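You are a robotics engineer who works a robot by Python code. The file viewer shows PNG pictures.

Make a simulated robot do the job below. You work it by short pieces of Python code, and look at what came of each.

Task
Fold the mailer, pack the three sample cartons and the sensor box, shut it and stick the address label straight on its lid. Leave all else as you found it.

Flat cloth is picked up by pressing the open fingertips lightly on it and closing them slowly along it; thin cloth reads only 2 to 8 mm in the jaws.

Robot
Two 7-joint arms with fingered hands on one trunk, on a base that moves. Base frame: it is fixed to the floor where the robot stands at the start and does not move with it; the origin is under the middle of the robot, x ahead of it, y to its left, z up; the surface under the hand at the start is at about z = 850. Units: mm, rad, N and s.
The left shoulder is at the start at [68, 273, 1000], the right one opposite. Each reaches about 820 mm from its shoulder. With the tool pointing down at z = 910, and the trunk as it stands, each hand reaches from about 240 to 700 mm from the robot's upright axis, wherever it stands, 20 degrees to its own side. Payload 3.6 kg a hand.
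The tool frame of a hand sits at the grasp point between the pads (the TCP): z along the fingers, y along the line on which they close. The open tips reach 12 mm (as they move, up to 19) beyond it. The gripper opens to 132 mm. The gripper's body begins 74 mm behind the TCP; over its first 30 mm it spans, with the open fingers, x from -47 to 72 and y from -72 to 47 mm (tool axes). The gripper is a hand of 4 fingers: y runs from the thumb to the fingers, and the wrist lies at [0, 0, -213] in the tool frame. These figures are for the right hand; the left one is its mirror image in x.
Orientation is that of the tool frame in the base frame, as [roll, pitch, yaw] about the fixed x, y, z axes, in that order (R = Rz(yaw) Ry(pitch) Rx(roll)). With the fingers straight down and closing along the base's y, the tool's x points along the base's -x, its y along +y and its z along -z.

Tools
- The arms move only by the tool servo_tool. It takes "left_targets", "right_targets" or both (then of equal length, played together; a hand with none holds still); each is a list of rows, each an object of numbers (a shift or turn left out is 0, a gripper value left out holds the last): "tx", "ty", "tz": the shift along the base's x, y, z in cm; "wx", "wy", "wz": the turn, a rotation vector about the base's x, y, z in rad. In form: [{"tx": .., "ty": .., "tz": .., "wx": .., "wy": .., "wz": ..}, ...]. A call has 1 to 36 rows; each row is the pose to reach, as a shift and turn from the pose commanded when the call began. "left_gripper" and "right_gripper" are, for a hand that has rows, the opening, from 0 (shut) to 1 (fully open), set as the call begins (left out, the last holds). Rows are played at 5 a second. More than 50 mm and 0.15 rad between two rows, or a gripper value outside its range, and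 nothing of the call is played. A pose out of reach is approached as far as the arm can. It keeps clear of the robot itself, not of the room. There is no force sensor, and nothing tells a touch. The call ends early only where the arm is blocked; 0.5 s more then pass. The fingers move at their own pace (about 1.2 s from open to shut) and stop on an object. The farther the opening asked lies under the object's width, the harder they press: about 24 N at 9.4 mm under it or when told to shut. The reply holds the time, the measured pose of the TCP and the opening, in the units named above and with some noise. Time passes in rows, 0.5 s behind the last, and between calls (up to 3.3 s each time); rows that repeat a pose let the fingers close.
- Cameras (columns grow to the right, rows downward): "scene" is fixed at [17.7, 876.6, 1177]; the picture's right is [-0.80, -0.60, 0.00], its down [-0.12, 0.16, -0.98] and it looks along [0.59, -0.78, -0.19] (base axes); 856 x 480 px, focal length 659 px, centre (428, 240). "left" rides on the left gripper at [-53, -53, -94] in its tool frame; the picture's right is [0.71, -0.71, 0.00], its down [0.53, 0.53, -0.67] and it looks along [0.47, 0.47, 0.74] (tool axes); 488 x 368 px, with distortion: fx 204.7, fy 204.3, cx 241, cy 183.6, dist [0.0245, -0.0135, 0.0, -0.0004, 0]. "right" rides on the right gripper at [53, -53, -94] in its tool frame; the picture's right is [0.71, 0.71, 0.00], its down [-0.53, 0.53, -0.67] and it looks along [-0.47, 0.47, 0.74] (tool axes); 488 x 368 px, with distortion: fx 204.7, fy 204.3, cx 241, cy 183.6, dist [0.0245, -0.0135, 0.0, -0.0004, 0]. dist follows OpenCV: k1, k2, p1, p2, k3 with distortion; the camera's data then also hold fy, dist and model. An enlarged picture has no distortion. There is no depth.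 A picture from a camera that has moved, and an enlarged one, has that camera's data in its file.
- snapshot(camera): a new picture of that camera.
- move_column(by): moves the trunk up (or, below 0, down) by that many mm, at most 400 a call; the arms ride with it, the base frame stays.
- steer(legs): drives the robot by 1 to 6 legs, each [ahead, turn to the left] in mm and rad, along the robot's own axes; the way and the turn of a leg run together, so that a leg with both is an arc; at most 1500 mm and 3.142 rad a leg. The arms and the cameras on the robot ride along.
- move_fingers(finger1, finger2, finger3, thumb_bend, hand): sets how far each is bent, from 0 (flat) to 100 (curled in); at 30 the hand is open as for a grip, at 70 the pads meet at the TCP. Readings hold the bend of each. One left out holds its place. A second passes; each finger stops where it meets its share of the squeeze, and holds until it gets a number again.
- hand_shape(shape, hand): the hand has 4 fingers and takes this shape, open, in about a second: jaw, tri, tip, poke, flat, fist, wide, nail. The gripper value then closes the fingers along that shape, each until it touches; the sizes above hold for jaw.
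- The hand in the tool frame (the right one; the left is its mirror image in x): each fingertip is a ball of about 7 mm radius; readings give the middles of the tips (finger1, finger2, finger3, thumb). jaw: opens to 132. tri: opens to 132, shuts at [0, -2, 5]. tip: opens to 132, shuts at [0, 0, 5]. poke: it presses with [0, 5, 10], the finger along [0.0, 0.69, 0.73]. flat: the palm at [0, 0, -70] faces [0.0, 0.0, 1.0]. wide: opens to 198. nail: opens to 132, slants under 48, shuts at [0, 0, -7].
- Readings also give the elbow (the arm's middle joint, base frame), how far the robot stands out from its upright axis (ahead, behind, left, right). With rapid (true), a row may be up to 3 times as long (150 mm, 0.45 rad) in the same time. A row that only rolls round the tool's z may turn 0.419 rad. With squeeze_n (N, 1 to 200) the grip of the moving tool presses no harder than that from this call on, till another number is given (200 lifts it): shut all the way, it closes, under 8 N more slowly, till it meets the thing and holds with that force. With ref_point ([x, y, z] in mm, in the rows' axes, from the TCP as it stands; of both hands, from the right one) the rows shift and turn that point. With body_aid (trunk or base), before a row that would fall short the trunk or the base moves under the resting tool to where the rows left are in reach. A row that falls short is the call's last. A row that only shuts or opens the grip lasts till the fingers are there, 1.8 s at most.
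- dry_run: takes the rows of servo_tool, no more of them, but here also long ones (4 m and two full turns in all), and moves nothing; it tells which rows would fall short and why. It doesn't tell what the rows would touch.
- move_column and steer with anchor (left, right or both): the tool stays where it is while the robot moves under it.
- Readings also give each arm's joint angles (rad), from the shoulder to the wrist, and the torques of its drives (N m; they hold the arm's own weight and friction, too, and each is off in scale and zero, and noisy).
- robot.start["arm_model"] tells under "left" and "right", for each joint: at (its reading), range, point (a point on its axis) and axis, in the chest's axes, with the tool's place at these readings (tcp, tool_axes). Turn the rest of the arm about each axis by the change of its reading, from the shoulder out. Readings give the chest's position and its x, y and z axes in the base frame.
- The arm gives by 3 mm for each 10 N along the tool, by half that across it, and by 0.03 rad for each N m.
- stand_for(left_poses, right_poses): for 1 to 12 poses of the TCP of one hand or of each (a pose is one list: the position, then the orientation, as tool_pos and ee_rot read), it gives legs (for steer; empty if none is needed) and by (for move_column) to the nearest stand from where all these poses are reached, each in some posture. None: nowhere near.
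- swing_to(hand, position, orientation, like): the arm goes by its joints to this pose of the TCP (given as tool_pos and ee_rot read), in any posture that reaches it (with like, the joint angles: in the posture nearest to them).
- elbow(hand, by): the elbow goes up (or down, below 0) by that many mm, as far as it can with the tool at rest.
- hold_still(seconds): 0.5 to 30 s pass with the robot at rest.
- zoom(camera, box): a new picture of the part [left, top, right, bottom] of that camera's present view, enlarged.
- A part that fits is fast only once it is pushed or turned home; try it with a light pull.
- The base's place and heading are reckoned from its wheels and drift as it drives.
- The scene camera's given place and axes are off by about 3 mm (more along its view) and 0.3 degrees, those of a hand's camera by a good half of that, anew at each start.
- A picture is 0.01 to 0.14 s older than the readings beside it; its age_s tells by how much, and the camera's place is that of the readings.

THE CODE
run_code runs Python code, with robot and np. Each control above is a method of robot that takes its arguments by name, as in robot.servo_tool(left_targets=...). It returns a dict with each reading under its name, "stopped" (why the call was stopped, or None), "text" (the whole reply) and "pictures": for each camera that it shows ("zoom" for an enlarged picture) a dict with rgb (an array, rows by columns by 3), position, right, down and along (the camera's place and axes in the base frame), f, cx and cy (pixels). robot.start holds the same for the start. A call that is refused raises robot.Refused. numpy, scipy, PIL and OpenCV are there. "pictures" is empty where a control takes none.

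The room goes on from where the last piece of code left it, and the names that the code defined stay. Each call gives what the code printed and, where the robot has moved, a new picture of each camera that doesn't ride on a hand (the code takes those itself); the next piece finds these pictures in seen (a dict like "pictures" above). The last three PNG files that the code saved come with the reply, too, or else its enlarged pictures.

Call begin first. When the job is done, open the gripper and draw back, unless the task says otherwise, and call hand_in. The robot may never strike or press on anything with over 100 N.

Request:
begin()

```text
The code runs in /workdir/runs/start0.
time_s: 0.0
left_tool_pos: [412.8, 74.5, 1107.9]
left_ee_rot: [3.141, 0.001, 3.142]
left_grip_width: 131.9
left_shape: jaw
left_bend: [30.0, 30.0, 30.0, 30.0]
left_fingertips: [[-73.0, 0.1, 4.5], [0.1, 72.2, 4.6], [72.9, 0.4, 5.0], [0.2, -72.4, 5.8]]
left_joint angles: [2.251, 0.712, -1.119, 1.318, -1.023, 2.011, -0.276]
left_joint torques: [11.66, 4.48, 4.65, -2.0, 0.02, -0.01, -0.13]
left_elbow: [315.6, 310.4, 1183.9]
right_tool_pos: [500.7, -270.4, 1065.5]
right_ee_rot: [-3.141, -0.001, 3.141]
right_grip_width: 131.9
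right_shape: jaw
right_bend: [30.0, 30.0, 30.0, 30.0]
right_fingertips: [[71.9, -0.2, 5.5], [-0.5, 72.2, 5.2], [-71.6, 0.1, 5.0], [0.0, -73.4, 4.6]]
right_joint angles: [2.086, 1.084, -1.255, 1.286, -1.178, 2.011, 2.337]
right_joint torques: [15.52, 1.53, 5.84, -0.87, -0.07, -0.07, -0.01]
right_elbow: [298.5, -427.7, 1149.1]
trunk travel left (down, up): [-250.0, 426.0]
robot x, y, heading: [-3.0, 1.8, -0.001]
stands out: [582.0, 250.0, 382.0, 494.0]
chest position: [29.0, -0.6, 971.2]
chest axes: [[0.9904, 0.0001, -0.1382], [-0.0001, 1.0, 0.0], [0.1382, 0.0, 0.9904]]
at 0 s; pictures: scene
```

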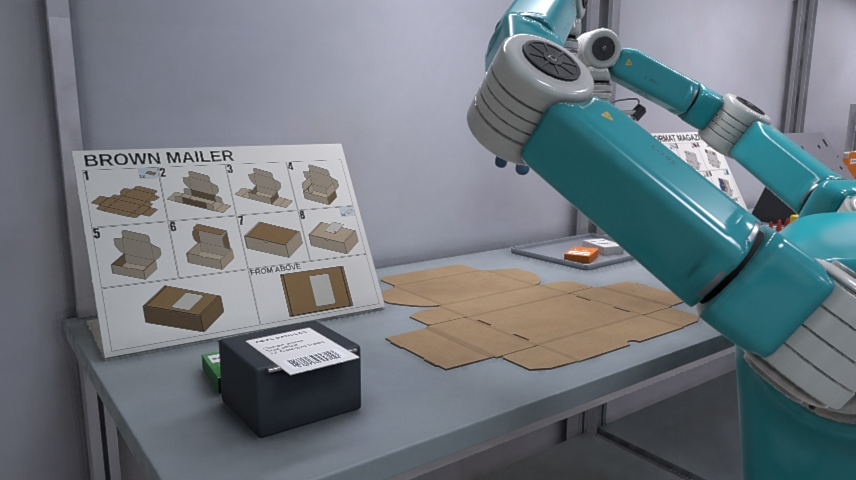

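```python
from PIL import Image
import json
def save(p,name):
    Image.fromarray(p['rgb']).save(name)
r=robot.zoom(camera='scene',box=[70,140,390,360]); print(r['text']); save(r['pictures']['zoom'],'a.png')
r=robot.snapshot(camera='left'); save(r['pictures']['left'],'b.png'); print({k:v for k,v in r['pictures']['left'].items() if k!='rgb'})
r=robot.snapshot(camera='right'); save(r['pictures']['right'],'c.png')
print(robot.start.keys())
print(robot.start['arm_model'])
```

```text
2.18 times; it has an f, cx and cy of its own
{'position': array([ 465.4,   18.8, 1199.6]), 'right': array([-7.075e-01, -7.067e-01, -4.000e-04]), 'down': array([-0.5263,  0.5265,  0.6678]), 'along': array([-0.4716,  0.4726, -0.7444]), 'f': 204.7, 'cx': 241.0, 'cy': 183.6, 'fy': 204.3, 'dist': array([ 0.0245, -0.0135,  0.    , -0.0004,  0.    ]), 'model': 'radial', 'age_s': 0.07}
dict_keys(['stopped', 'text', 'time_s', 'left_tool_pos', 'left_ee_rot', 'left_grip_width', 'left_shape', 'left_bend', 'left_fingertips', 'left_joint angles', 'left_joint torques', 'left_elbow', 'right_tool_pos', 'right_ee_rot', 'right_grip_width', 'right_shape', 'right_bend', 'right_fingertips', 'right_joint angles', 'right_joint torques', 'right_elbow', 'trunk travel left (down, up)', 'robot x, y, heading', 'stands out', 'chest position', 'chest axes', 'pictures', 'arm_model'])
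{'left': {'at': [2.25095, 0.71227, -1.11876, 1.31737, -1.02241, 2.01097, -0.27489], 'range': [[-1.15192, 2.96706], [-0.40143, 2.56563], [-2.56563, 2.56563], [0.03491, 2.51327], [-2.86234, 2.86234], [-2.00713, 2.00713], [-3.00197, 3.00197]], 'point': [[18.8, 214.6, 1.4], [34.4, 273.0, 32.7], [101.0, 292.8, 95.4], [256.5, 311.4, 250.3], [293.5, 244.1, 309.0], [329.4, 73.5, 398.3], [337.1, 73.6, 343.8]], 'axis': [[0.0003, -0.9553, -0.2955], [-0.6297, -0.2297, 0.7421], [-0.7116, -0.2125, -0.6697], [0.7026, -0.2081, -0.6805], [-0.1834, 0.871, -0.4558], [0.953, 0.2713, 0.1348], [-0.14, -0.0005, 0.9902]], 'slides': [False, False, False, False, False, False, False], 'tcp': [359.2, 73.6, 187.5], 'tool_axes': [[-0.9902, 0.0002, -0.14], [0.0001, 1.0, 0.0005], [0.14, 0.0005, -0.9902]]}, 'right': {'at': [2.08549, 1.08315, -1.25524, 1.28596, -1.1781, 2.01097, 2.33717], 'range': [[-1.15192, 2.96706], [-0.40143, 2.56563], [-2.56563, 2.56563], [0.03491, 2.51327], [-2.86234, 2.86234], [-2.00713, 2.00713], [-3.00197, 3.00197]], 'point': [[18.8, -214.6, 1.4], [36.2, -273.7, 30.1], [93.9, -327.2, 80.8], [241.1, -427.9, 210.2], [308.9, -392.8, 269.5], [423.7, -269.9, 369.8], [431.3, -269.9, 315.4]], 'axis': [[-0.0003, -0.9553, 0.2955], [0.4931, -0.2573, -0.831], [0.6163, -0.5709, 0.5424], [-0.6593, 0.0026, 0.7519], [0.5865, 0.6275, 0.5121], [-0.6869, 0.7204, -0.0959], [0.1382, 0.0, -0.9904]], 'slides': [False, False, False, False, False, False, False], 'tcp': [453.2, -269.9, 159.0], 'tool_axes': [[-0.9904, 0.0, -0.1382], [0.0, 1.0, 0.0], [0.1382, 0.0, -0.9904]]}}
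at 0 s; pictures: a.png, b.png, c.png
```

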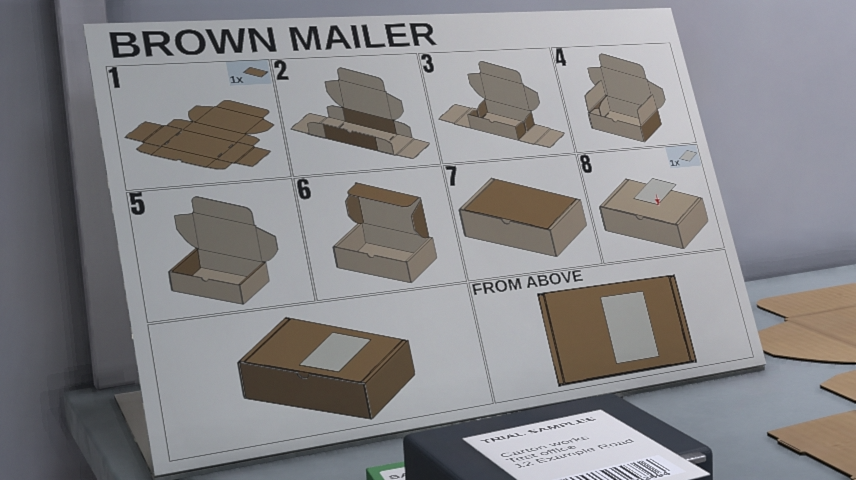

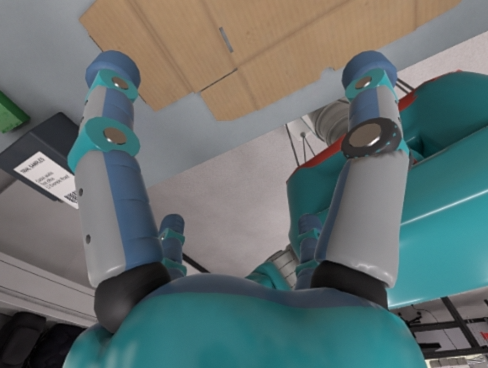

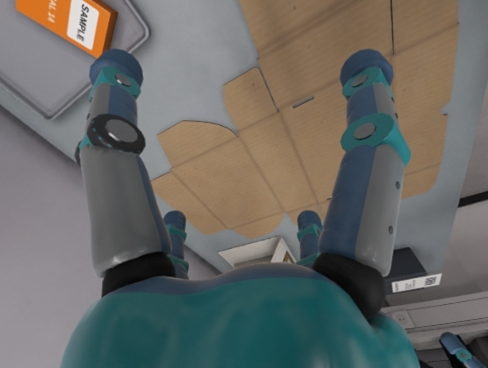

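```python
r=robot.zoom(camera='scene',box=[78,160,228,235]); save(r['pictures']['zoom'],'a.png')
r=robot.zoom(camera='scene',box=[218,155,368,230]); save(r['pictures']['zoom'],'b.png')
r=robot.zoom(camera='scene',box=[88,215,238,290]); save(r['pictures']['zoom'],'c.png')
```

```text
at 0 s; pictures: a.png, b.png, c.png
```

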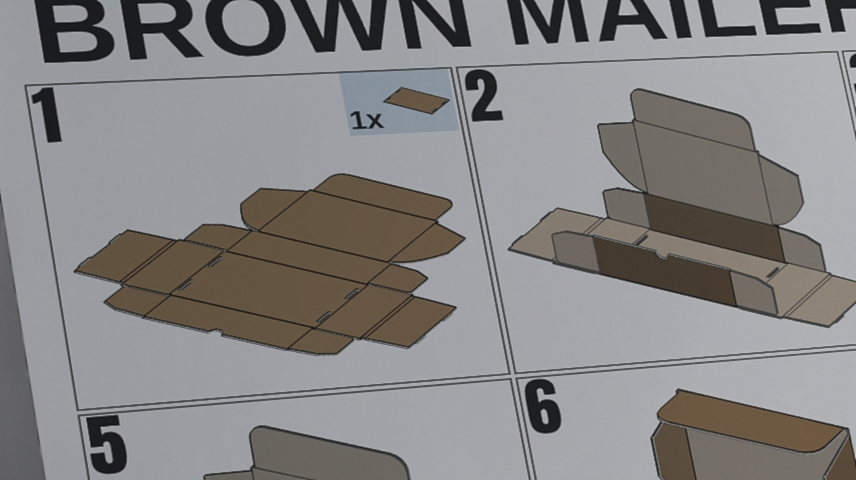

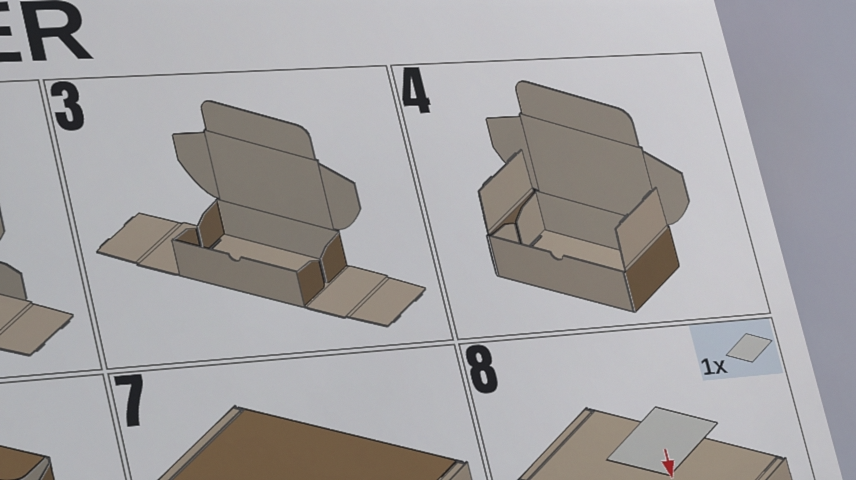

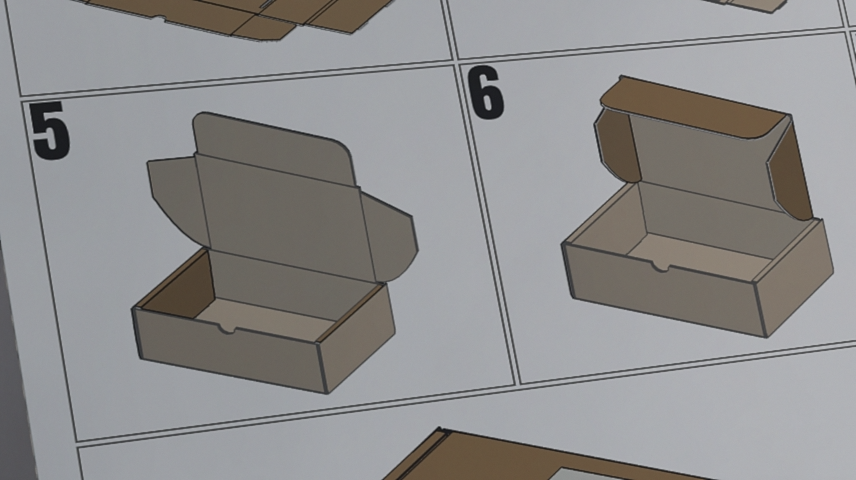

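```python
r=robot.zoom(camera='scene',box=[228,200,378,275]); save(r['pictures']['zoom'],'a.png')
r=robot.zoom(camera='scene',box=[130,255,390,345]); save(r['pictures']['zoom'],'b.png')
r=robot.zoom(camera='scene',box=[370,225,720,385]); save(r['pictures']['zoom'],'c.png')
```

```text
at 0 s; pictures: a.png, b.png, c.png
```

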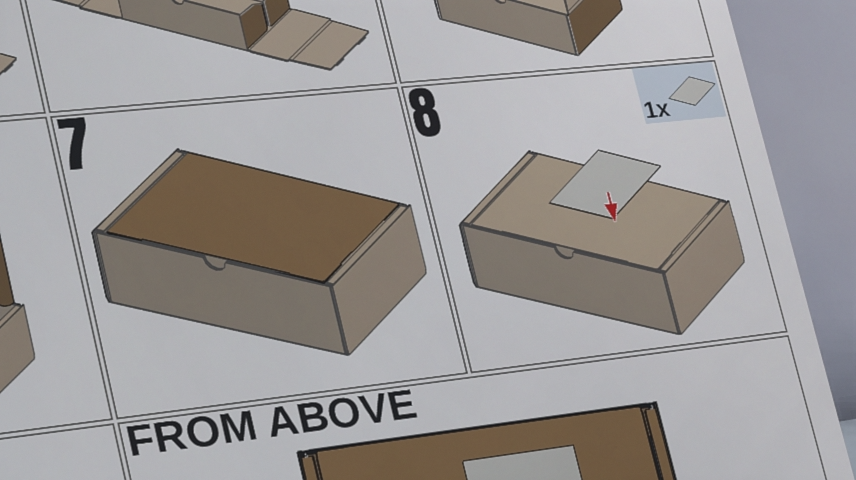

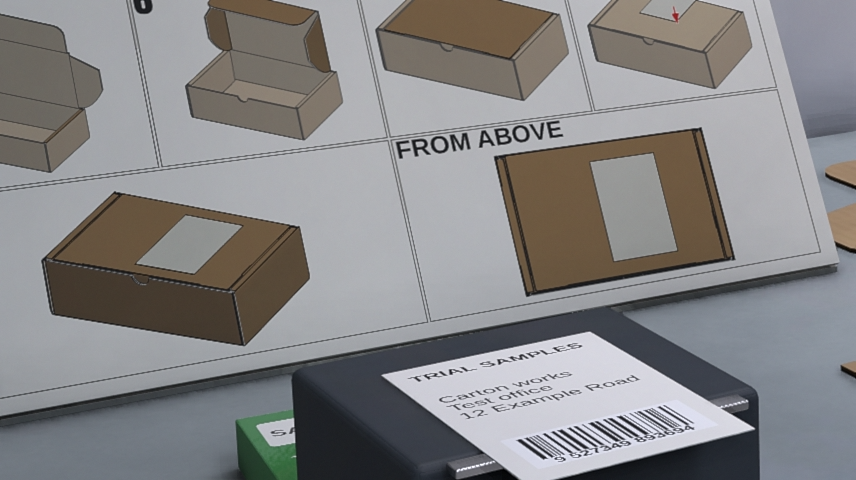

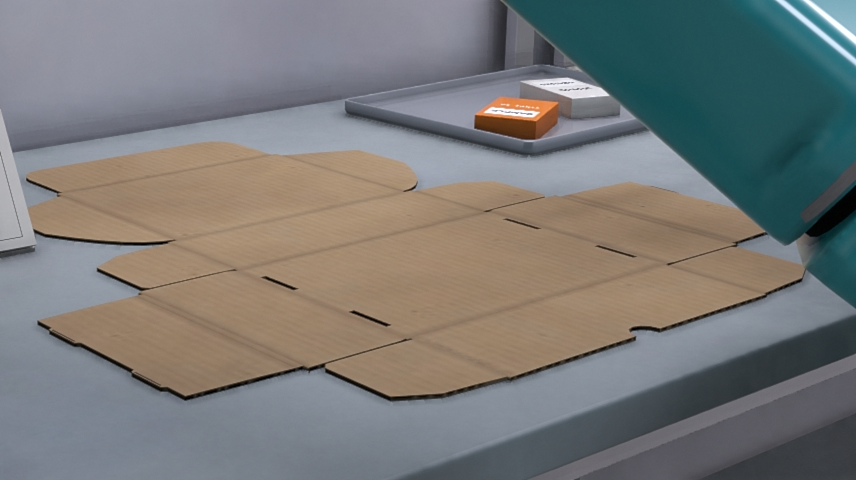

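```python
import cv2, time
from scipy.spatial.transform import Rotation as Rot, Slerp
np.set_printoptions(precision=1,suppress=True,linewidth=160)
def proj(p,X):
    X=np.asarray(X,float); d=X-np.asarray(p['position'])
    x=d@p['right']; y=d@p['down']; z=d@p['along']
    z=np.where(z<1e-3,1e-3,z)
    x=x/z;y=y/z
    if p.get('dist') is not None:
        k1,k2,p1,p2,k3=p['dist']; r2=x*x+y*y
        r2c=np.minimum(r2,3.0)
        s=1+k1*r2c+k2*r2c*r2c+k3*r2c**3
        x,y=x*s+2*p1*x*y+p2*(r2+2*x*x), y*s+p1*(r2+2*y*y)+2*p2*x*y
    return np.stack([p['cx']+p['f']*x,p['cy']+p.get('fy',p['f'])*y],-1)
def ray(p,u,v):
    x=(u-p['cx'])/p['f']; y=(v-p['cy'])/p.get('fy',p['f'])
    if p.get('dist') is not None:
        K=np.array([[p['f'],0,p['cx']],[0,p.get('fy',p['f']),p['cy']],[0,0,1]])
        x,y=cv2.undistortPoints(np.array([[[u,v]]],float),K,np.array(p['dist']))[0,0]
    d=np.asarray(p['along'])+x*np.asarray(p['right'])+y*np.asarray(p['down'])
    return d/np.linalg.norm(d)
def onz(p,u,v,z):
    d=ray(p,u,v); o=np.asarray(p['position']); return o+d*(z-o[2])/d[2]
def tri(obs):
    A=np.zeros((3,3));b=np.zeros(3)
    for p,u,v in obs:
        d=ray(p,u,v);M=np.eye(3)-np.outer(d,d);A+=M;b+=M@np.asarray(p['position'])
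    X=np.linalg.solve(A,b)
    return X,[float(np.linalg.norm(np.cross(X-p['position'],ray(p,u,v)))) for p,u,v in obs]
def ortho(p,x0,x1,y0,y1,z,s=1.5,grid=50,name=None):
    # picture: up = +x, right = -y
    H=int((x1-x0)*s);W=int((y1-y0)*s)
    xs=x1-(np.arange(H)+.5)/s; ys=y1-(np.arange(W)+.5)/s
    X=np.stack([np.repeat(xs[:,None],W,1),np.repeat(ys[None],H,0),np.full((H,W),z)],-1)
    uv=proj(p,X).astype(np.float32)
    im=cv2.remap(p['rgb'],uv[...,0],uv[...,1],cv2.INTER_CUBIC)
    if grid:
        ov=im.copy()
        for x in np.arange(np.ceil(x0/grid)*grid,x1,grid):
            v=int((x1-x)*s);cv2.line(ov,(0,v),(W,v),(0,255,255),1);cv2.putText(im,str(int(x)),(2,v-2),0,.4,(255,255,0),1);cv2.putText(ov,str(int(x)),(2,v-2),0,.4,(255,255,0),1)
        for y in np.arange(np.ceil(y0/grid)*grid,y1,grid):
            u=int((y1-y)*s);cv2.line(ov,(u,0),(u,H),(0,255,255),1);cv2.putText(im,str(int(y)),(u+2,12),0,.4,(255,255,0),1);cv2.putText(ov,str(int(y)),(u+2,12),0,.4,(255,255,0),1)
        im=cv2.addWeighted(im,.75,ov,.25,0)
    if name: Image.fromarray(im).save(name)
    return im
def Z(box,cam='scene',name=None):
    p=robot.zoom(camera=cam,box=list(box))['pictures']['zoom']
    if name: save(p,name)
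    return p
def snap(cam,name=None,up=2):
    p=robot.snapshot(camera=cam)['pictures'][cam]
    if name:
        im=p['rgb']
        if cam!='scene' and up!=1: im=cv2.resize(im,None,fx=up,fy=up,interpolation=cv2.INTER_CUBIC)
        Image.fromarray(im).save(name)
    return p
S0=snap('scene')
pz=Z([370,225,720,385]); PZ0=pz
ortho(pz,200,800,-400,400,853,name='a.png')
ortho(S0,100,1000,-900,800,850,s=0.7,grid=100,name='b.png')
print({k:v for k,v in S0.items() if k!='rgb'})
```

```text
{'position': array([  17.7,  876.6, 1177. ]), 'right': array([-0.8, -0.6,  0. ]), 'down': array([-0.1,  0.2, -1. ]), 'along': array([ 0.6, -0.8, -0.2]), 'f': 659.4, 'cx': 428.0, 'cy': 240.0, 'age_s': 0.094}
at 0 s; pictures: a.png, b.png
```

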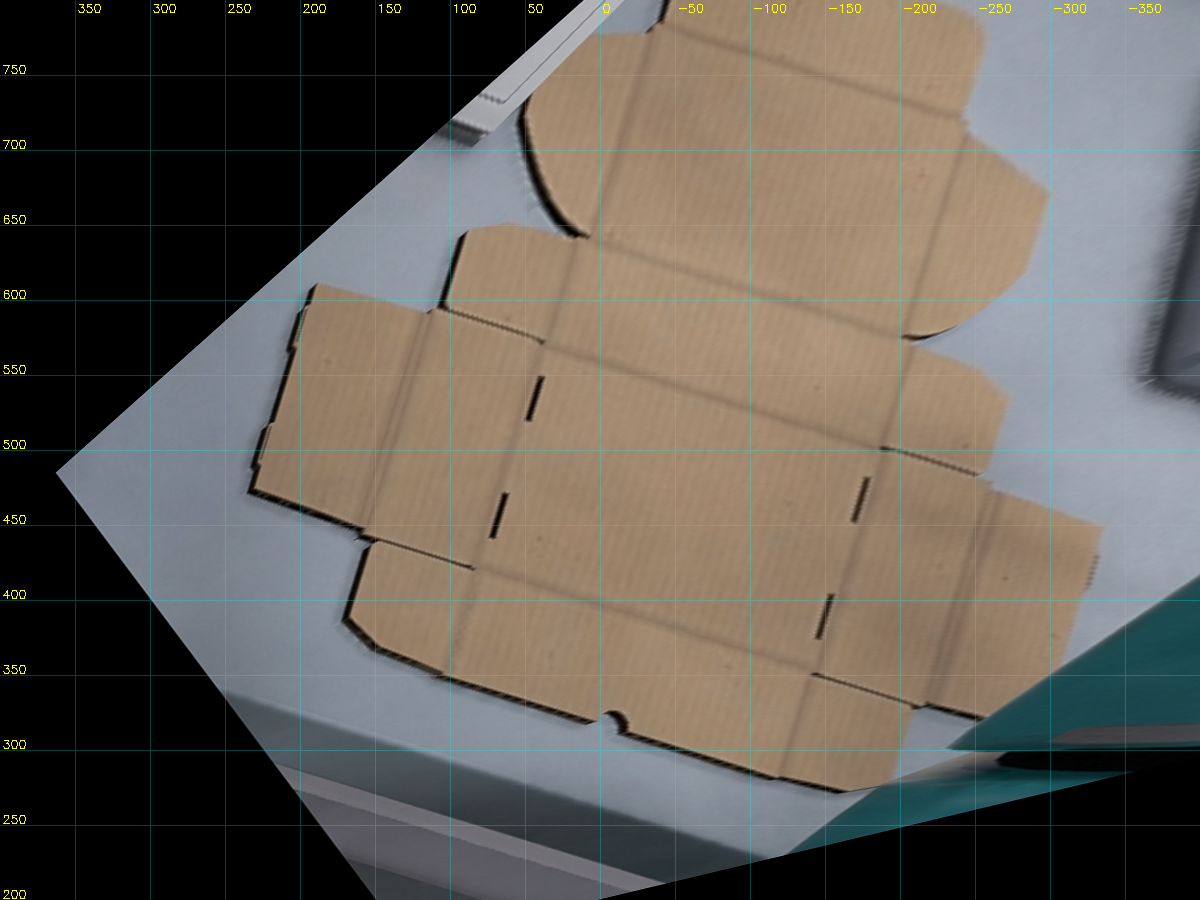

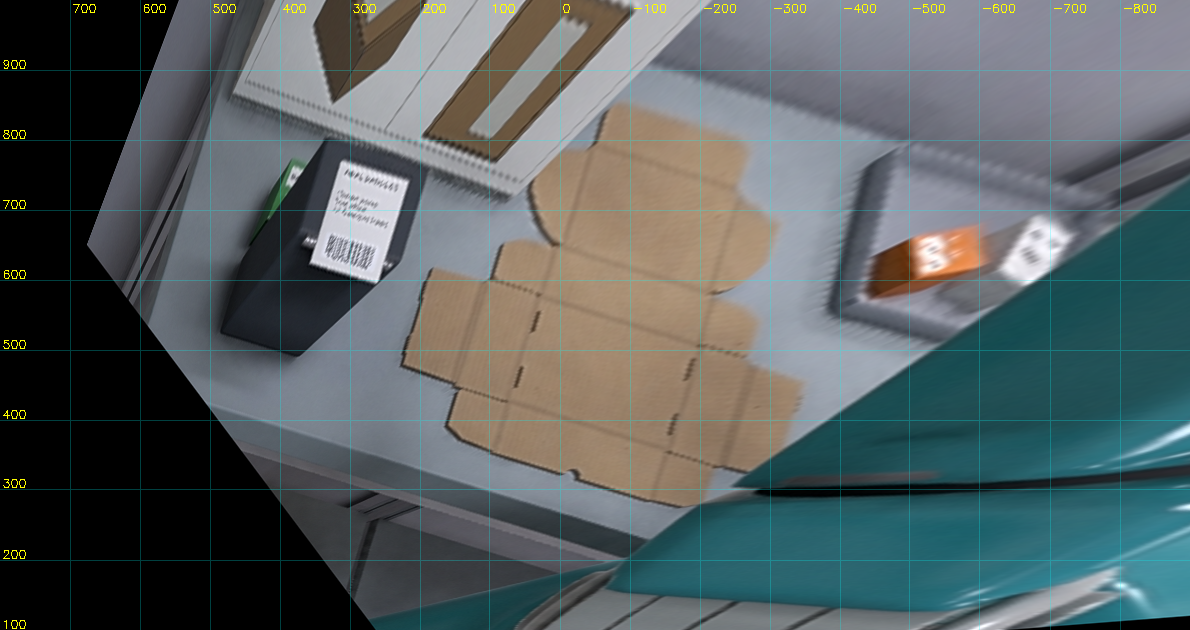

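```python
ST=dict(robot.start)
CMD={}
def meas(h,r=None):
    r=r or ST
    return np.array(r[h+'_tool_pos'],float),Rot.from_euler('xyz',r[h+'_ee_rot'])
def sync(h=None):
    for k in ([h] if h else ['left','right']): CMD[k]=meas(k)
sync()
def upd(r):
    for k,v in r.items():
        if k not in('pictures',): ST[k]=v
    return r
def rep(hs=('left','right')):
    for h in hs:
        p,R=meas(h); cp,cR=CMD[h]
        print(h,'pos',p,'err',p-cp,'roterr %.3f'%(R*cR.inv()).magnitude(),'w',ST[h+'_grip_width'],'q',np.round(ST[h+'_joint angles'],2).tolist())
def interp(p0,R0,p1,R1,step,rstep,n=None):
    if n is None: n=max(1,int(np.ceil(max(np.linalg.norm(p1-p0)/step,(R1*R0.inv()).magnitude()/rstep)-1e-6)))
    rv=(R1*R0.inv()).as_rotvec()
    return [(p0+(p1-p0)*i/n,Rot.from_rotvec(rv*i/n)*R0) for i in range(1,n+1)]
def mkrows(h,poses):
    p0,R0=CMD[h]; rows=[]
    for p,R in poses:
        t=(np.asarray(p)-p0)/10; w=(R*R0.inv()).as_rotvec()
        rows.append(dict(tx=float(t[0]),ty=float(t[1]),tz=float(t[2]),wx=float(w[0]),wy=float(w[1]),wz=float(w[2])))
    return rows
def play(L=None,R=None,lg=None,rg=None,**kw):
    n=max(len(L or []),len(R or []))
    P={}
    if L: P['left']=list(L)+[L[-1]]*(n-len(L))
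    if R: P['right']=list(R)+[R[-1]]*(n-len(R))
    for i in range(0,n,36):
        a=dict(kw)
        for h in P: a[h+'_targets']=mkrows(h,P[h][i:i+36])
        if i==0:
            if lg is not None: a['left_gripper']=float(lg)
            if rg is not None: a['right_gripper']=float(rg)
        r=upd(robot.servo_tool(**a))
        if r['stopped']:
            print('STOPPED:',r['stopped']); 
            for h in P: sync(h)
            return False
        for h in P: CMD[h]=(np.array(P[h][i:i+36][-1][0],float),P[h][i:i+36][-1][1])
    return True
def path(h,wps,step=35,rstep=0.13):
    p0,R0=CMD[h]; out=[]
    for w in wps:
        p1=p0 if w[0] is None else np.array(w[0],float); R1=R0 if (len(w)<2 or w[1] is None) else w[1]
        out+=interp(p0,R0,p1,R1,w[2] if len(w)>2 else step,rstep); p0,R0=p1,R1
    return out
def go(h,p=None,R=None,g=None,step=35,rstep=0.13,**kw):
    P=path(h,[(p,R)],step,rstep)
    return play(L=P,lg=g,**kw) if h=='left' else play(R=P,rg=g,**kw)
def gow(h,wps,g=None,step=35,rstep=0.13,**kw):
    P=path(h,wps,step,rstep)
    return play(L=P,lg=g,**kw) if h=='left' else play(R=P,rg=g,**kw)
def dry(h,poses):
    r=robot.dry_run(**{h+'_targets':mkrows(h,poses)}); return r['text']
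def Rz(a): return Rot.from_euler('z',a,degrees=True)
def Ry(a): return Rot.from_euler('y',a,degrees=True)
def Rx(a): return Rot.from_euler('x',a,degrees=True)
DOWN=Rot.from_matrix(np.diag([-1.,1,-1]))
pr=snap('right'); pl=snap('left')
ortho(pr,100,1000,-900,400,853,s=0.9,grid=100,name='a.png')
ortho(pl,100,1000,-500,800,853,s=0.9,grid=100,name='b.png')
Z([620,100,856,290],name='c.png')
rep()
```

```text
left pos [ 412.8   74.5 1107.9] err [0. 0. 0.] roterr 0.000 w 131.9 q [2.25, 0.71, -1.12, 1.32, -1.02, 2.01, -0.28]
right pos [ 500.7 -270.4 1065.5] err [0. 0. 0.] roterr 0.000 w 131.9 q [2.09, 1.08, -1.25, 1.29, -1.18, 2.01, 2.34]
at 0 s; pictures: a.png, b.png, c.png
```

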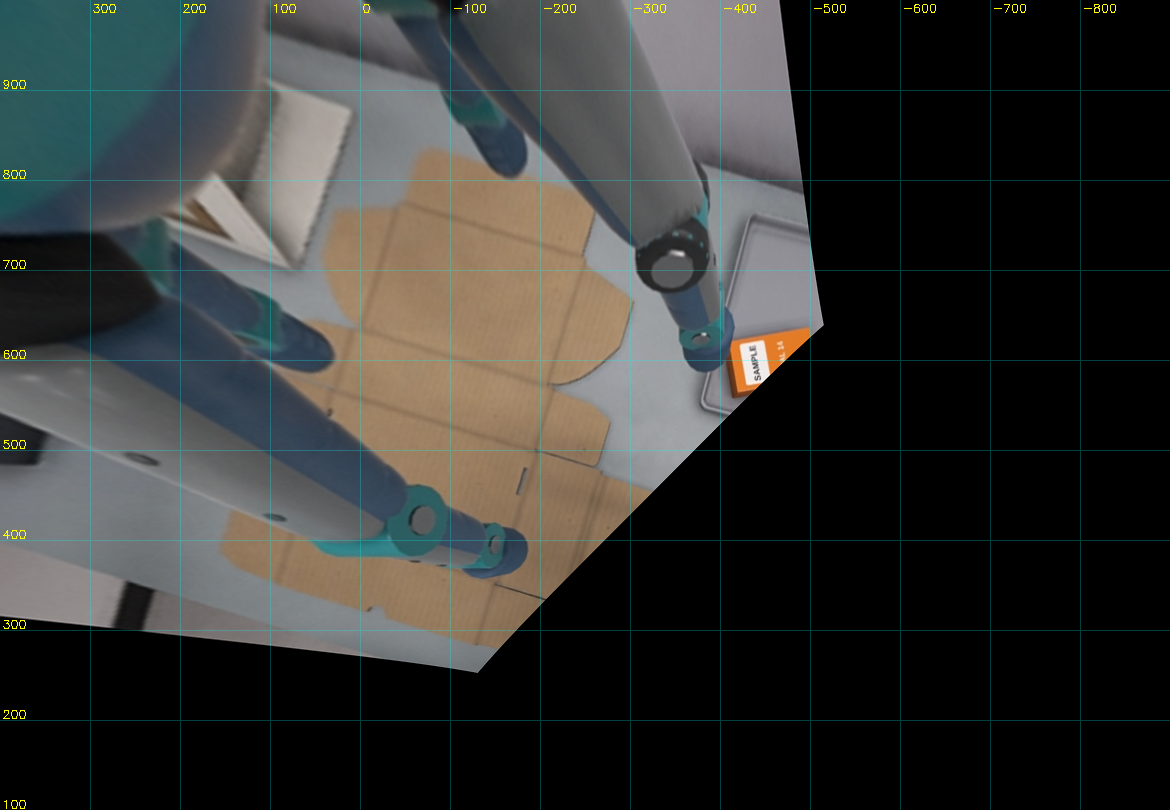

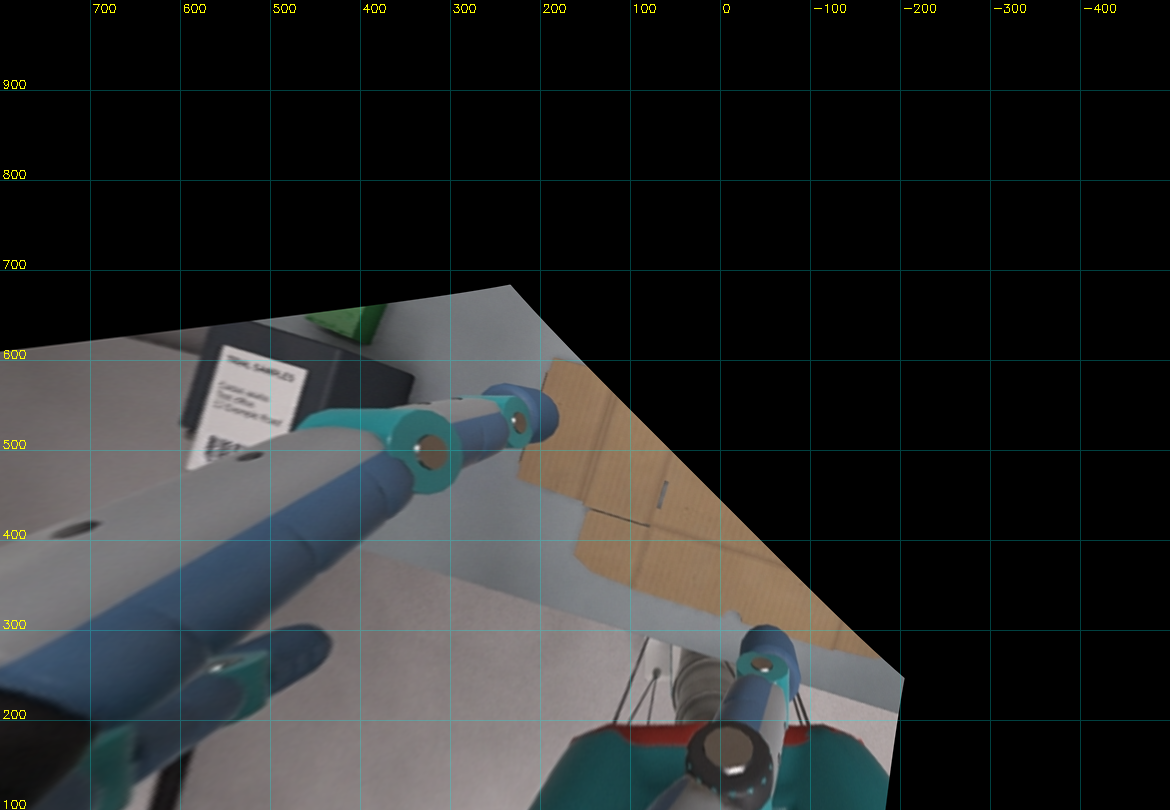

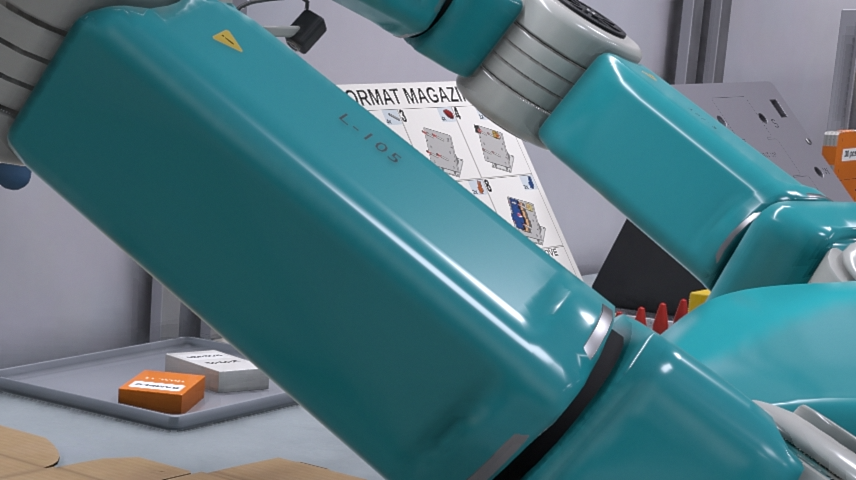

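```python
Rr=Ry(-50)*DOWN
Pr=path('right',[([560,-300,1170],Rz(-30)*Rr)])
Pl=path('left',[([520,200,1200],Rz(20)*Rr)])
print(dry('right',Pr)); print(dry('left',Pl))
play(L=Pl,R=Pr); rep()
snap('left','a.png'); snap('right','b.png')
```

```text
every row is in reach
right fingertips at the last pose, as now bent (base frame): [[523.0, -278.0, 1113.0], [599.0, -239.0, 1168.0], [603.0, -324.0, 1224.0], [527.0, -365.0, 1168.0]]
every row is in reach
left fingertips at the last pose, as now bent (base frame): [[566.0, 216.0, 1253.0], [497.0, 269.0, 1197.0], [478.0, 184.0, 1141.0], [547.0, 132.0, 1197.0]]
left pos [ 519.   200.1 1202.6] err [-1.   0.1  2.6] roterr 0.007 w 131.9 q [2.57, 1.02, -1.56, 1.56, -1.58, 1.69, -0.26]
right pos [ 558.7 -299.7 1171.5] err [-1.3  0.3  1.5] roterr 0.006 w 131.9 q [2.44, 1.16, -1.58, 1.56, -1.73, 1.68, 2.87]
at 3 s; pictures: scene, a.png, b.png
```

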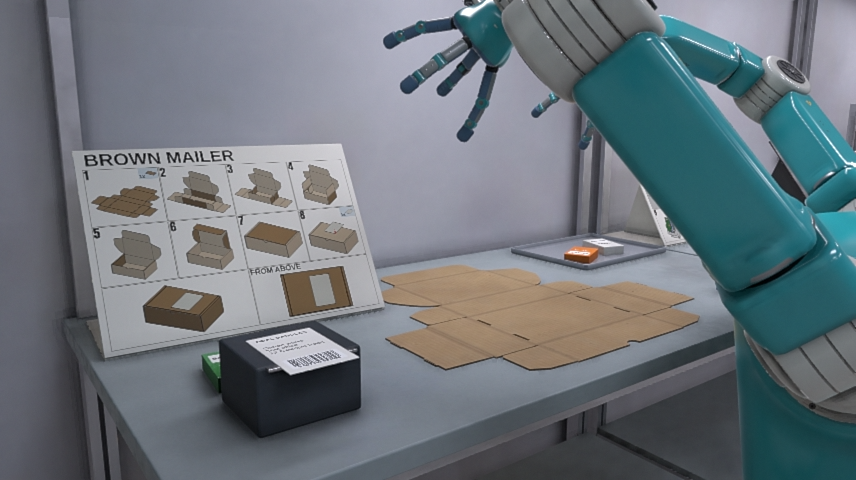

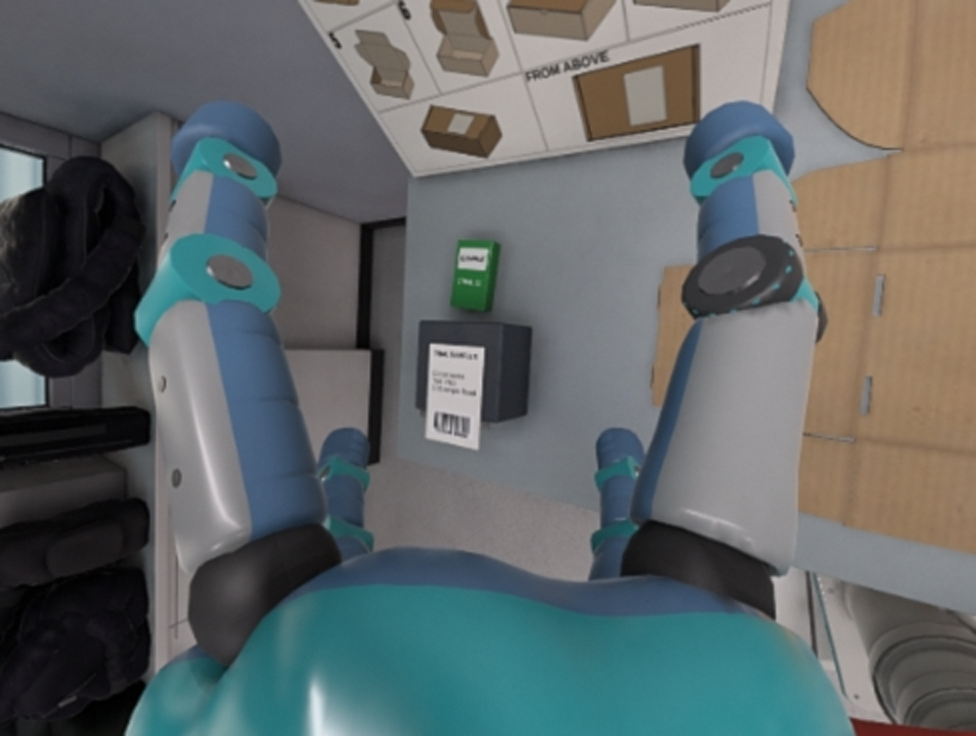

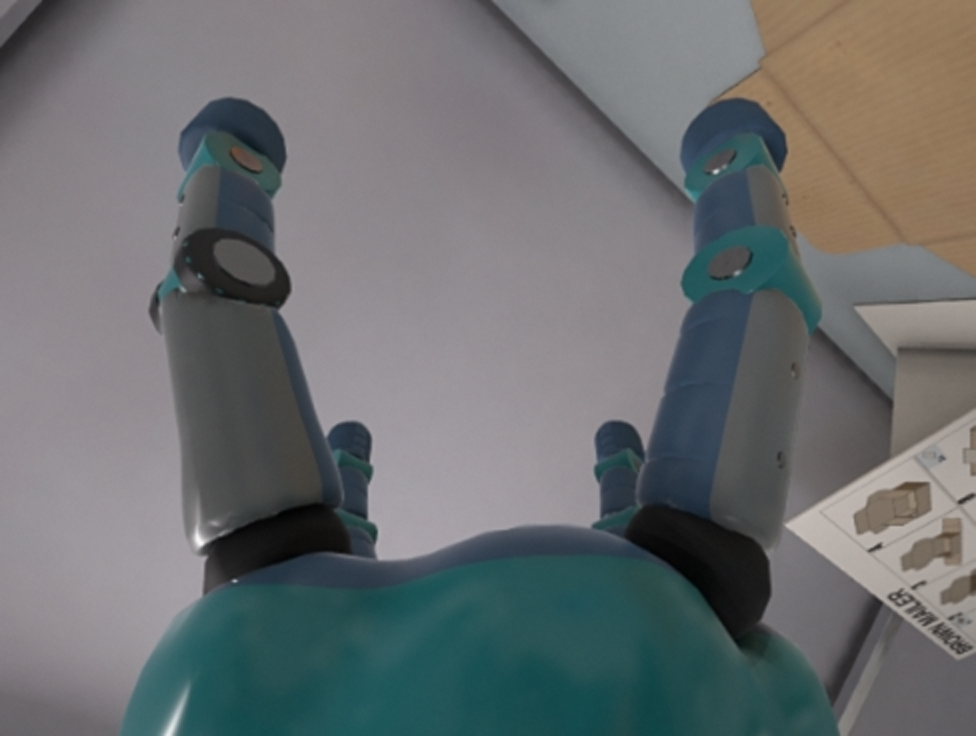

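```python
def orth(M):
    U,_,V=np.linalg.svd(M); return U@V
CAMR={'left':orth(np.array([[.7071,-.7071,0],[.5263,.5263,-.6678],[.472,.472,.7444]]).T),
      'right':orth(np.array([[.7071,.7071,0],[-.5263,.5263,-.6678],[-.472,.472,.7444]]).T)}
CAMP={'left':np.array([-53.,-53,-94]),'right':np.array([53.,-53,-94])}
def lookpose(h,cpos,target,up):
    a=np.array(target,float)-np.array(cpos,float); a/=np.linalg.norm(a)
    d=-np.array(up,float); d-=a*(d@a); d/=np.linalg.norm(d)
    r=np.cross(d,a)
    R=Rot.from_matrix(np.stack([r,d,a],1)@CAMR[h].T)
    return np.array(cpos,float)-R.apply(CAMP[h]),R
p,R=lookpose('right',[480,-500,1230],[530,-560,850],[np.cos(-.5),np.sin(-.5),0])
print(p,R.as_matrix().round(2))
Pr=path('right',[(p,R)])
print(dry('right',Pr))
play(R=Pr); rep()
pr=snap('right','b.png')
ortho(pr,100,900,-1100,-100,853,s=1,grid=100,name='a.png')
```

```text
[ 501.5 -521.8 1113.7] [[ 0.1 -0.7  0.7]
 [-0.8 -0.5 -0.4]
 [ 0.6 -0.5 -0.6]]
every row is in reach
right fingertips at the last pose, as now bent (base frame): [[509.0, -580.0, 1156.0], [452.0, -556.0, 1076.0], [501.0, -467.0, 1068.0], [559.0, -490.0, 1149.0]]
left pos [ 519.1  200.  1202.5] err [-0.9  0.   2.5] roterr 0.008 w 131.9 q [2.57, 1.02, -1.56, 1.55, -1.58, 1.69, -0.26]
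right pos [ 503.1 -521.3 1112.9] err [ 1.6  0.5 -0.8] roterr 0.004 w 131.9 q [2.41, 1.78, -1.71, 1.84, -1.86, 1.49, 0.13]
at 7 s; pictures: scene, b.png, a.png
```

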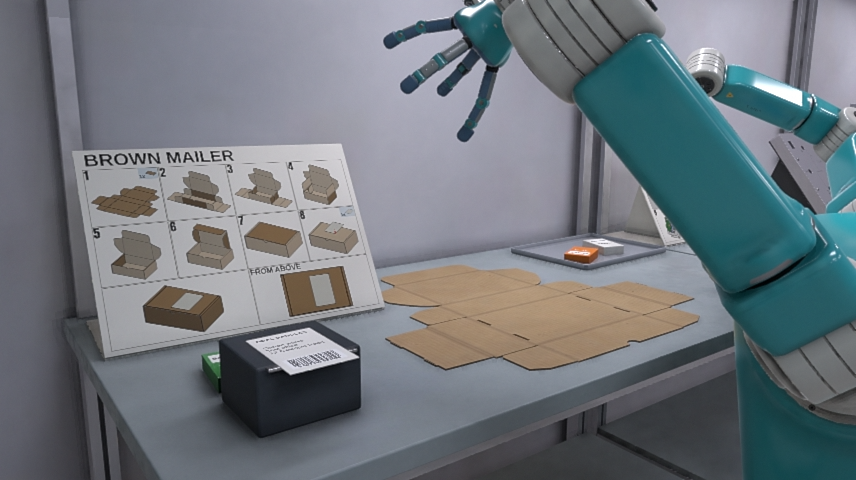

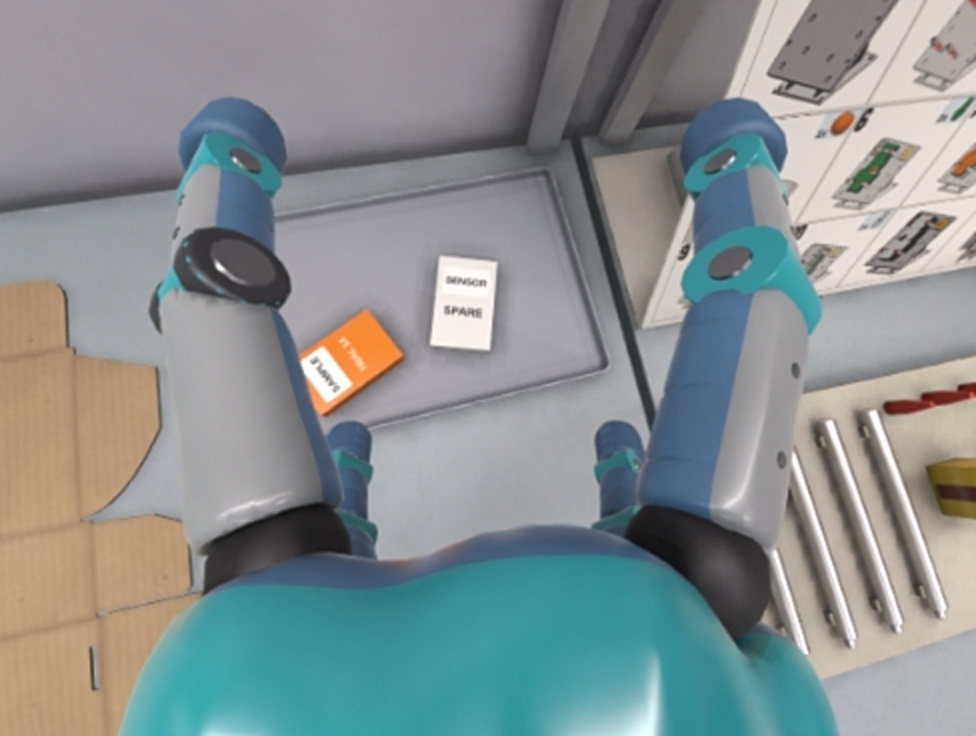

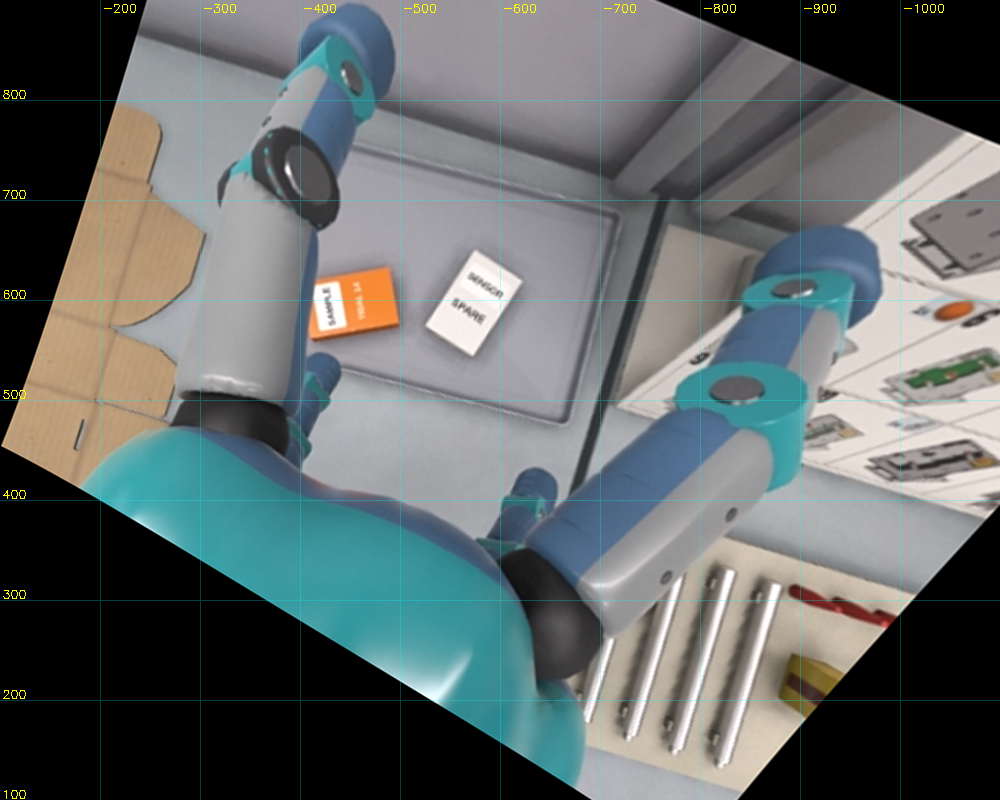

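```python
p,R=lookpose('right',[330,-480,1230],[300,-490,850],[np.cos(-.3),np.sin(-.3),0])
Pr=path('right',[(p,R)])
print(dry('right',Pr))
play(R=Pr); rep()
pr=snap('right','b.png')
ortho(pr,-100,700,-1100,-100,853,s=1,grid=100,name='a.png')
```

```text
every row is in reach
right fingertips at the last pose, as now bent (base frame): [[354.0, -545.0, 1141.0], [276.0, -524.0, 1079.0], [306.0, -427.0, 1074.0], [385.0, -447.0, 1137.0]]
left pos [ 519.   199.9 1202.5] err [-1.  -0.1  2.5] roterr 0.007 w 131.9 q [2.57, 1.02, -1.56, 1.55, -1.58, 1.69, -0.26]
right pos [ 326.3 -488.  1112.6] err [-0.9 -2.8  2.7] roterr 0.003 w 131.9 q [2.56, 2.07, -1.41, 2.09, -1.42, 1.93, -0.02]
at 9 s; pictures: scene, b.png, a.png
```

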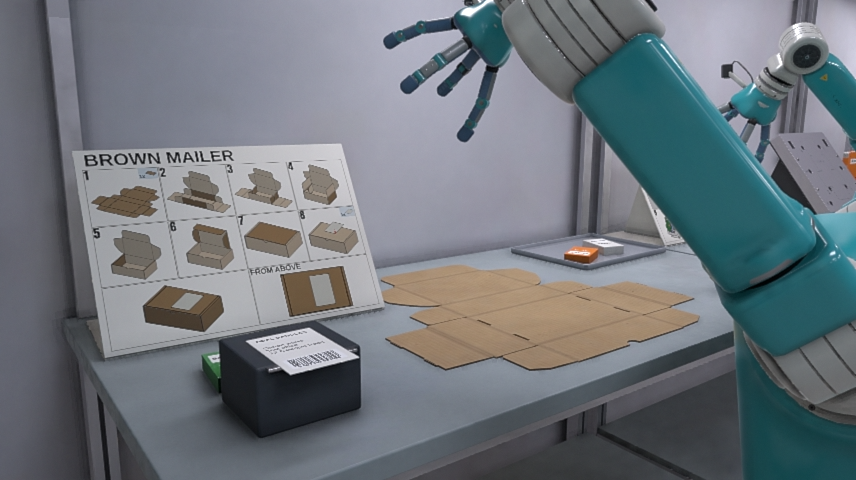

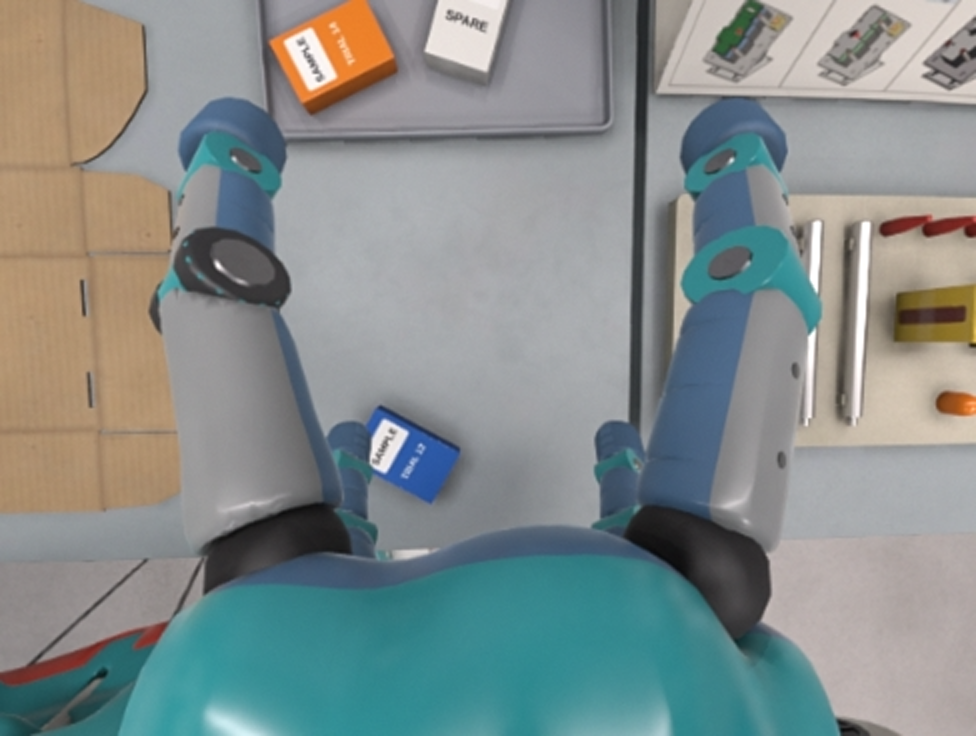

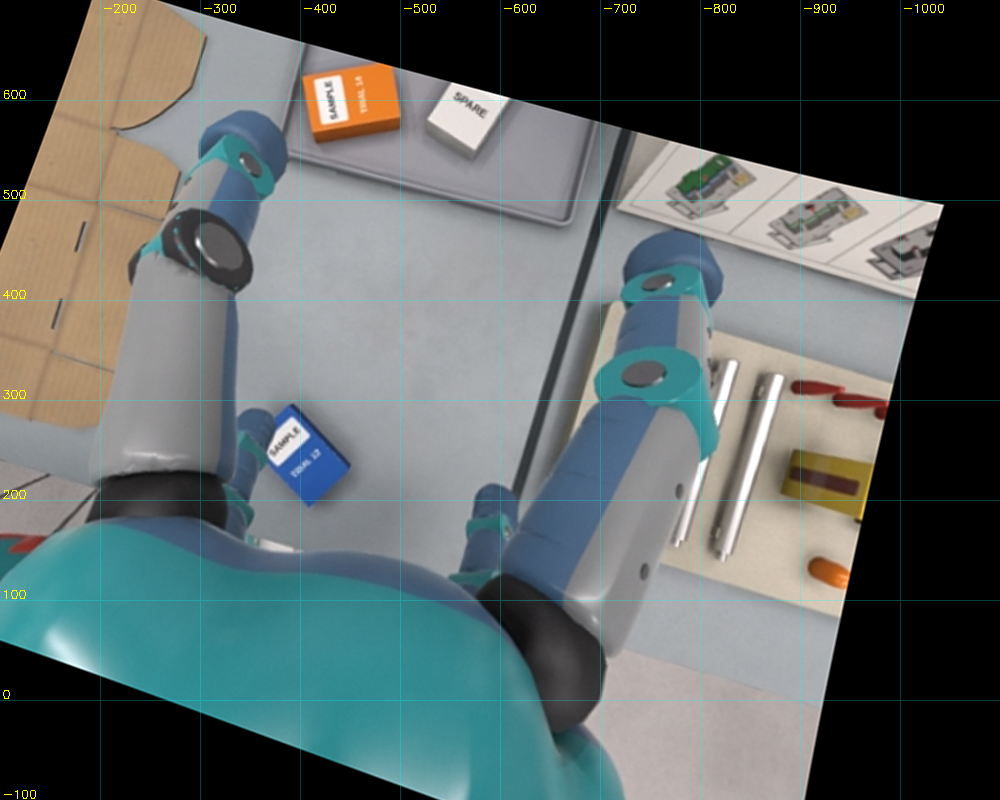

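```python
p,R=lookpose('right',[450,-200,1270],[480,-150,850],[np.cos(-.3),np.sin(-.3),0])
play(R=path('right',[(p,R)]),L=path('left',[([470,330,1080],Rz(-17)*Ry(-20)*DOWN)])); rep()
ims=[]
def hz(h,sz=110):
    c=proj(S0,np.array(ST[h+'_tool_pos'])-meas(h)[1].apply([0,0,50]))
    d=np.linalg.norm(np.array(ST[h+'_tool_pos'])-S0['position'])
    w=sz*1.78*659/d; hh=sz*659/d
    b=[max(0,c[0]-w),max(0,c[1]-hh),min(856,c[0]+w),min(480,c[1]+hh)]
    return Z(b)
for s in ['jaw','tri','tip','poke','flat','fist','wide','nail']:
    r=upd(robot.hand_shape(shape=s,hand='left'))
    print(s,r['left_bend'],r['left_fingertips'])
    im=hz('left')['rgb']; im=cv2.resize(im,(856,480))[:,188:668].copy(); cv2.putText(im,s,(5,25),0,.8,(255,255,0),2); ims.append(im)
Image.fromarray(np.vstack([np.hstack(ims[:4]),np.hstack(ims[4:])])).save('a.png')
```

```text
left pos [ 471.4  330.8 1081.2] err [1.4 0.8 1.2] roterr 0.005 w 131.9 q [2.28, 1.5, -1.48, 1.69, -1.14, 1.65, -1.14]
right pos [ 464.9 -185.9 1152.7] err [-0.2  2.   1.4] roterr 0.006 w 131.9 q [2.51, 1.16, -1.44, 1.84, -1.46, 1.66, 0.76]
jaw [30.0, 30.0, 30.0, 30.0] [[-73.0, 0.1, 4.5], [0.1, 72.2, 4.6], [72.9, 0.4, 5.0], [0.2, -72.4, 5.8]]
tri [30.0, 30.0, 30.0, 30.0] [[-73.0, 0.1, 4.5], [0.1, 72.2, 4.6], [72.9, 0.4, 5.0], [0.2, -72.4, 5.8]]
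tip [7.0, 30.0, 7.0, 30.0] [[-94.9, 0.3, -8.1], [0.1, 72.2, 4.6], [94.9, -0.2, -8.3], [0.2, -72.4, 5.8]]
poke [77.0, 77.0, 77.0, 86.0] [[-18.4, -0.2, -26.1], [0.0, 18.5, -24.3], [18.3, 0.3, -26.1], [0.2, 4.3, 4.0]]
flat [58.0, 56.0, 58.0, 75.0] [[-19.7, 0.2, 12.8], [0.4, 24.7, 13.1], [20.3, 0.2, 13.2], [-0.2, 19.0, -4.7]]
fist [75.0, 72.0, 75.0, 80.0] [[-2.7, 0.2, -2.4], [-0.4, 6.9, 1.8], [3.3, 0.3, -1.9], [-0.2, 7.7, -12.5]]
wide [14.0, 19.0, 20.0, 17.0] [[-87.8, -0.3, -2.8], [-0.4, 84.6, 0.1], [83.2, -0.3, 2.0], [-0.6, -98.5, -12.4]]
nail [6.0, 30.0, 6.0, 28.0] [[-95.1, -0.6, -8.6], [0.1, 69.2, 7.3], [95.3, -0.3, -9.7], [0.0, -73.8, 5.1]]
at 19 s; pictures: scene, a.png
```

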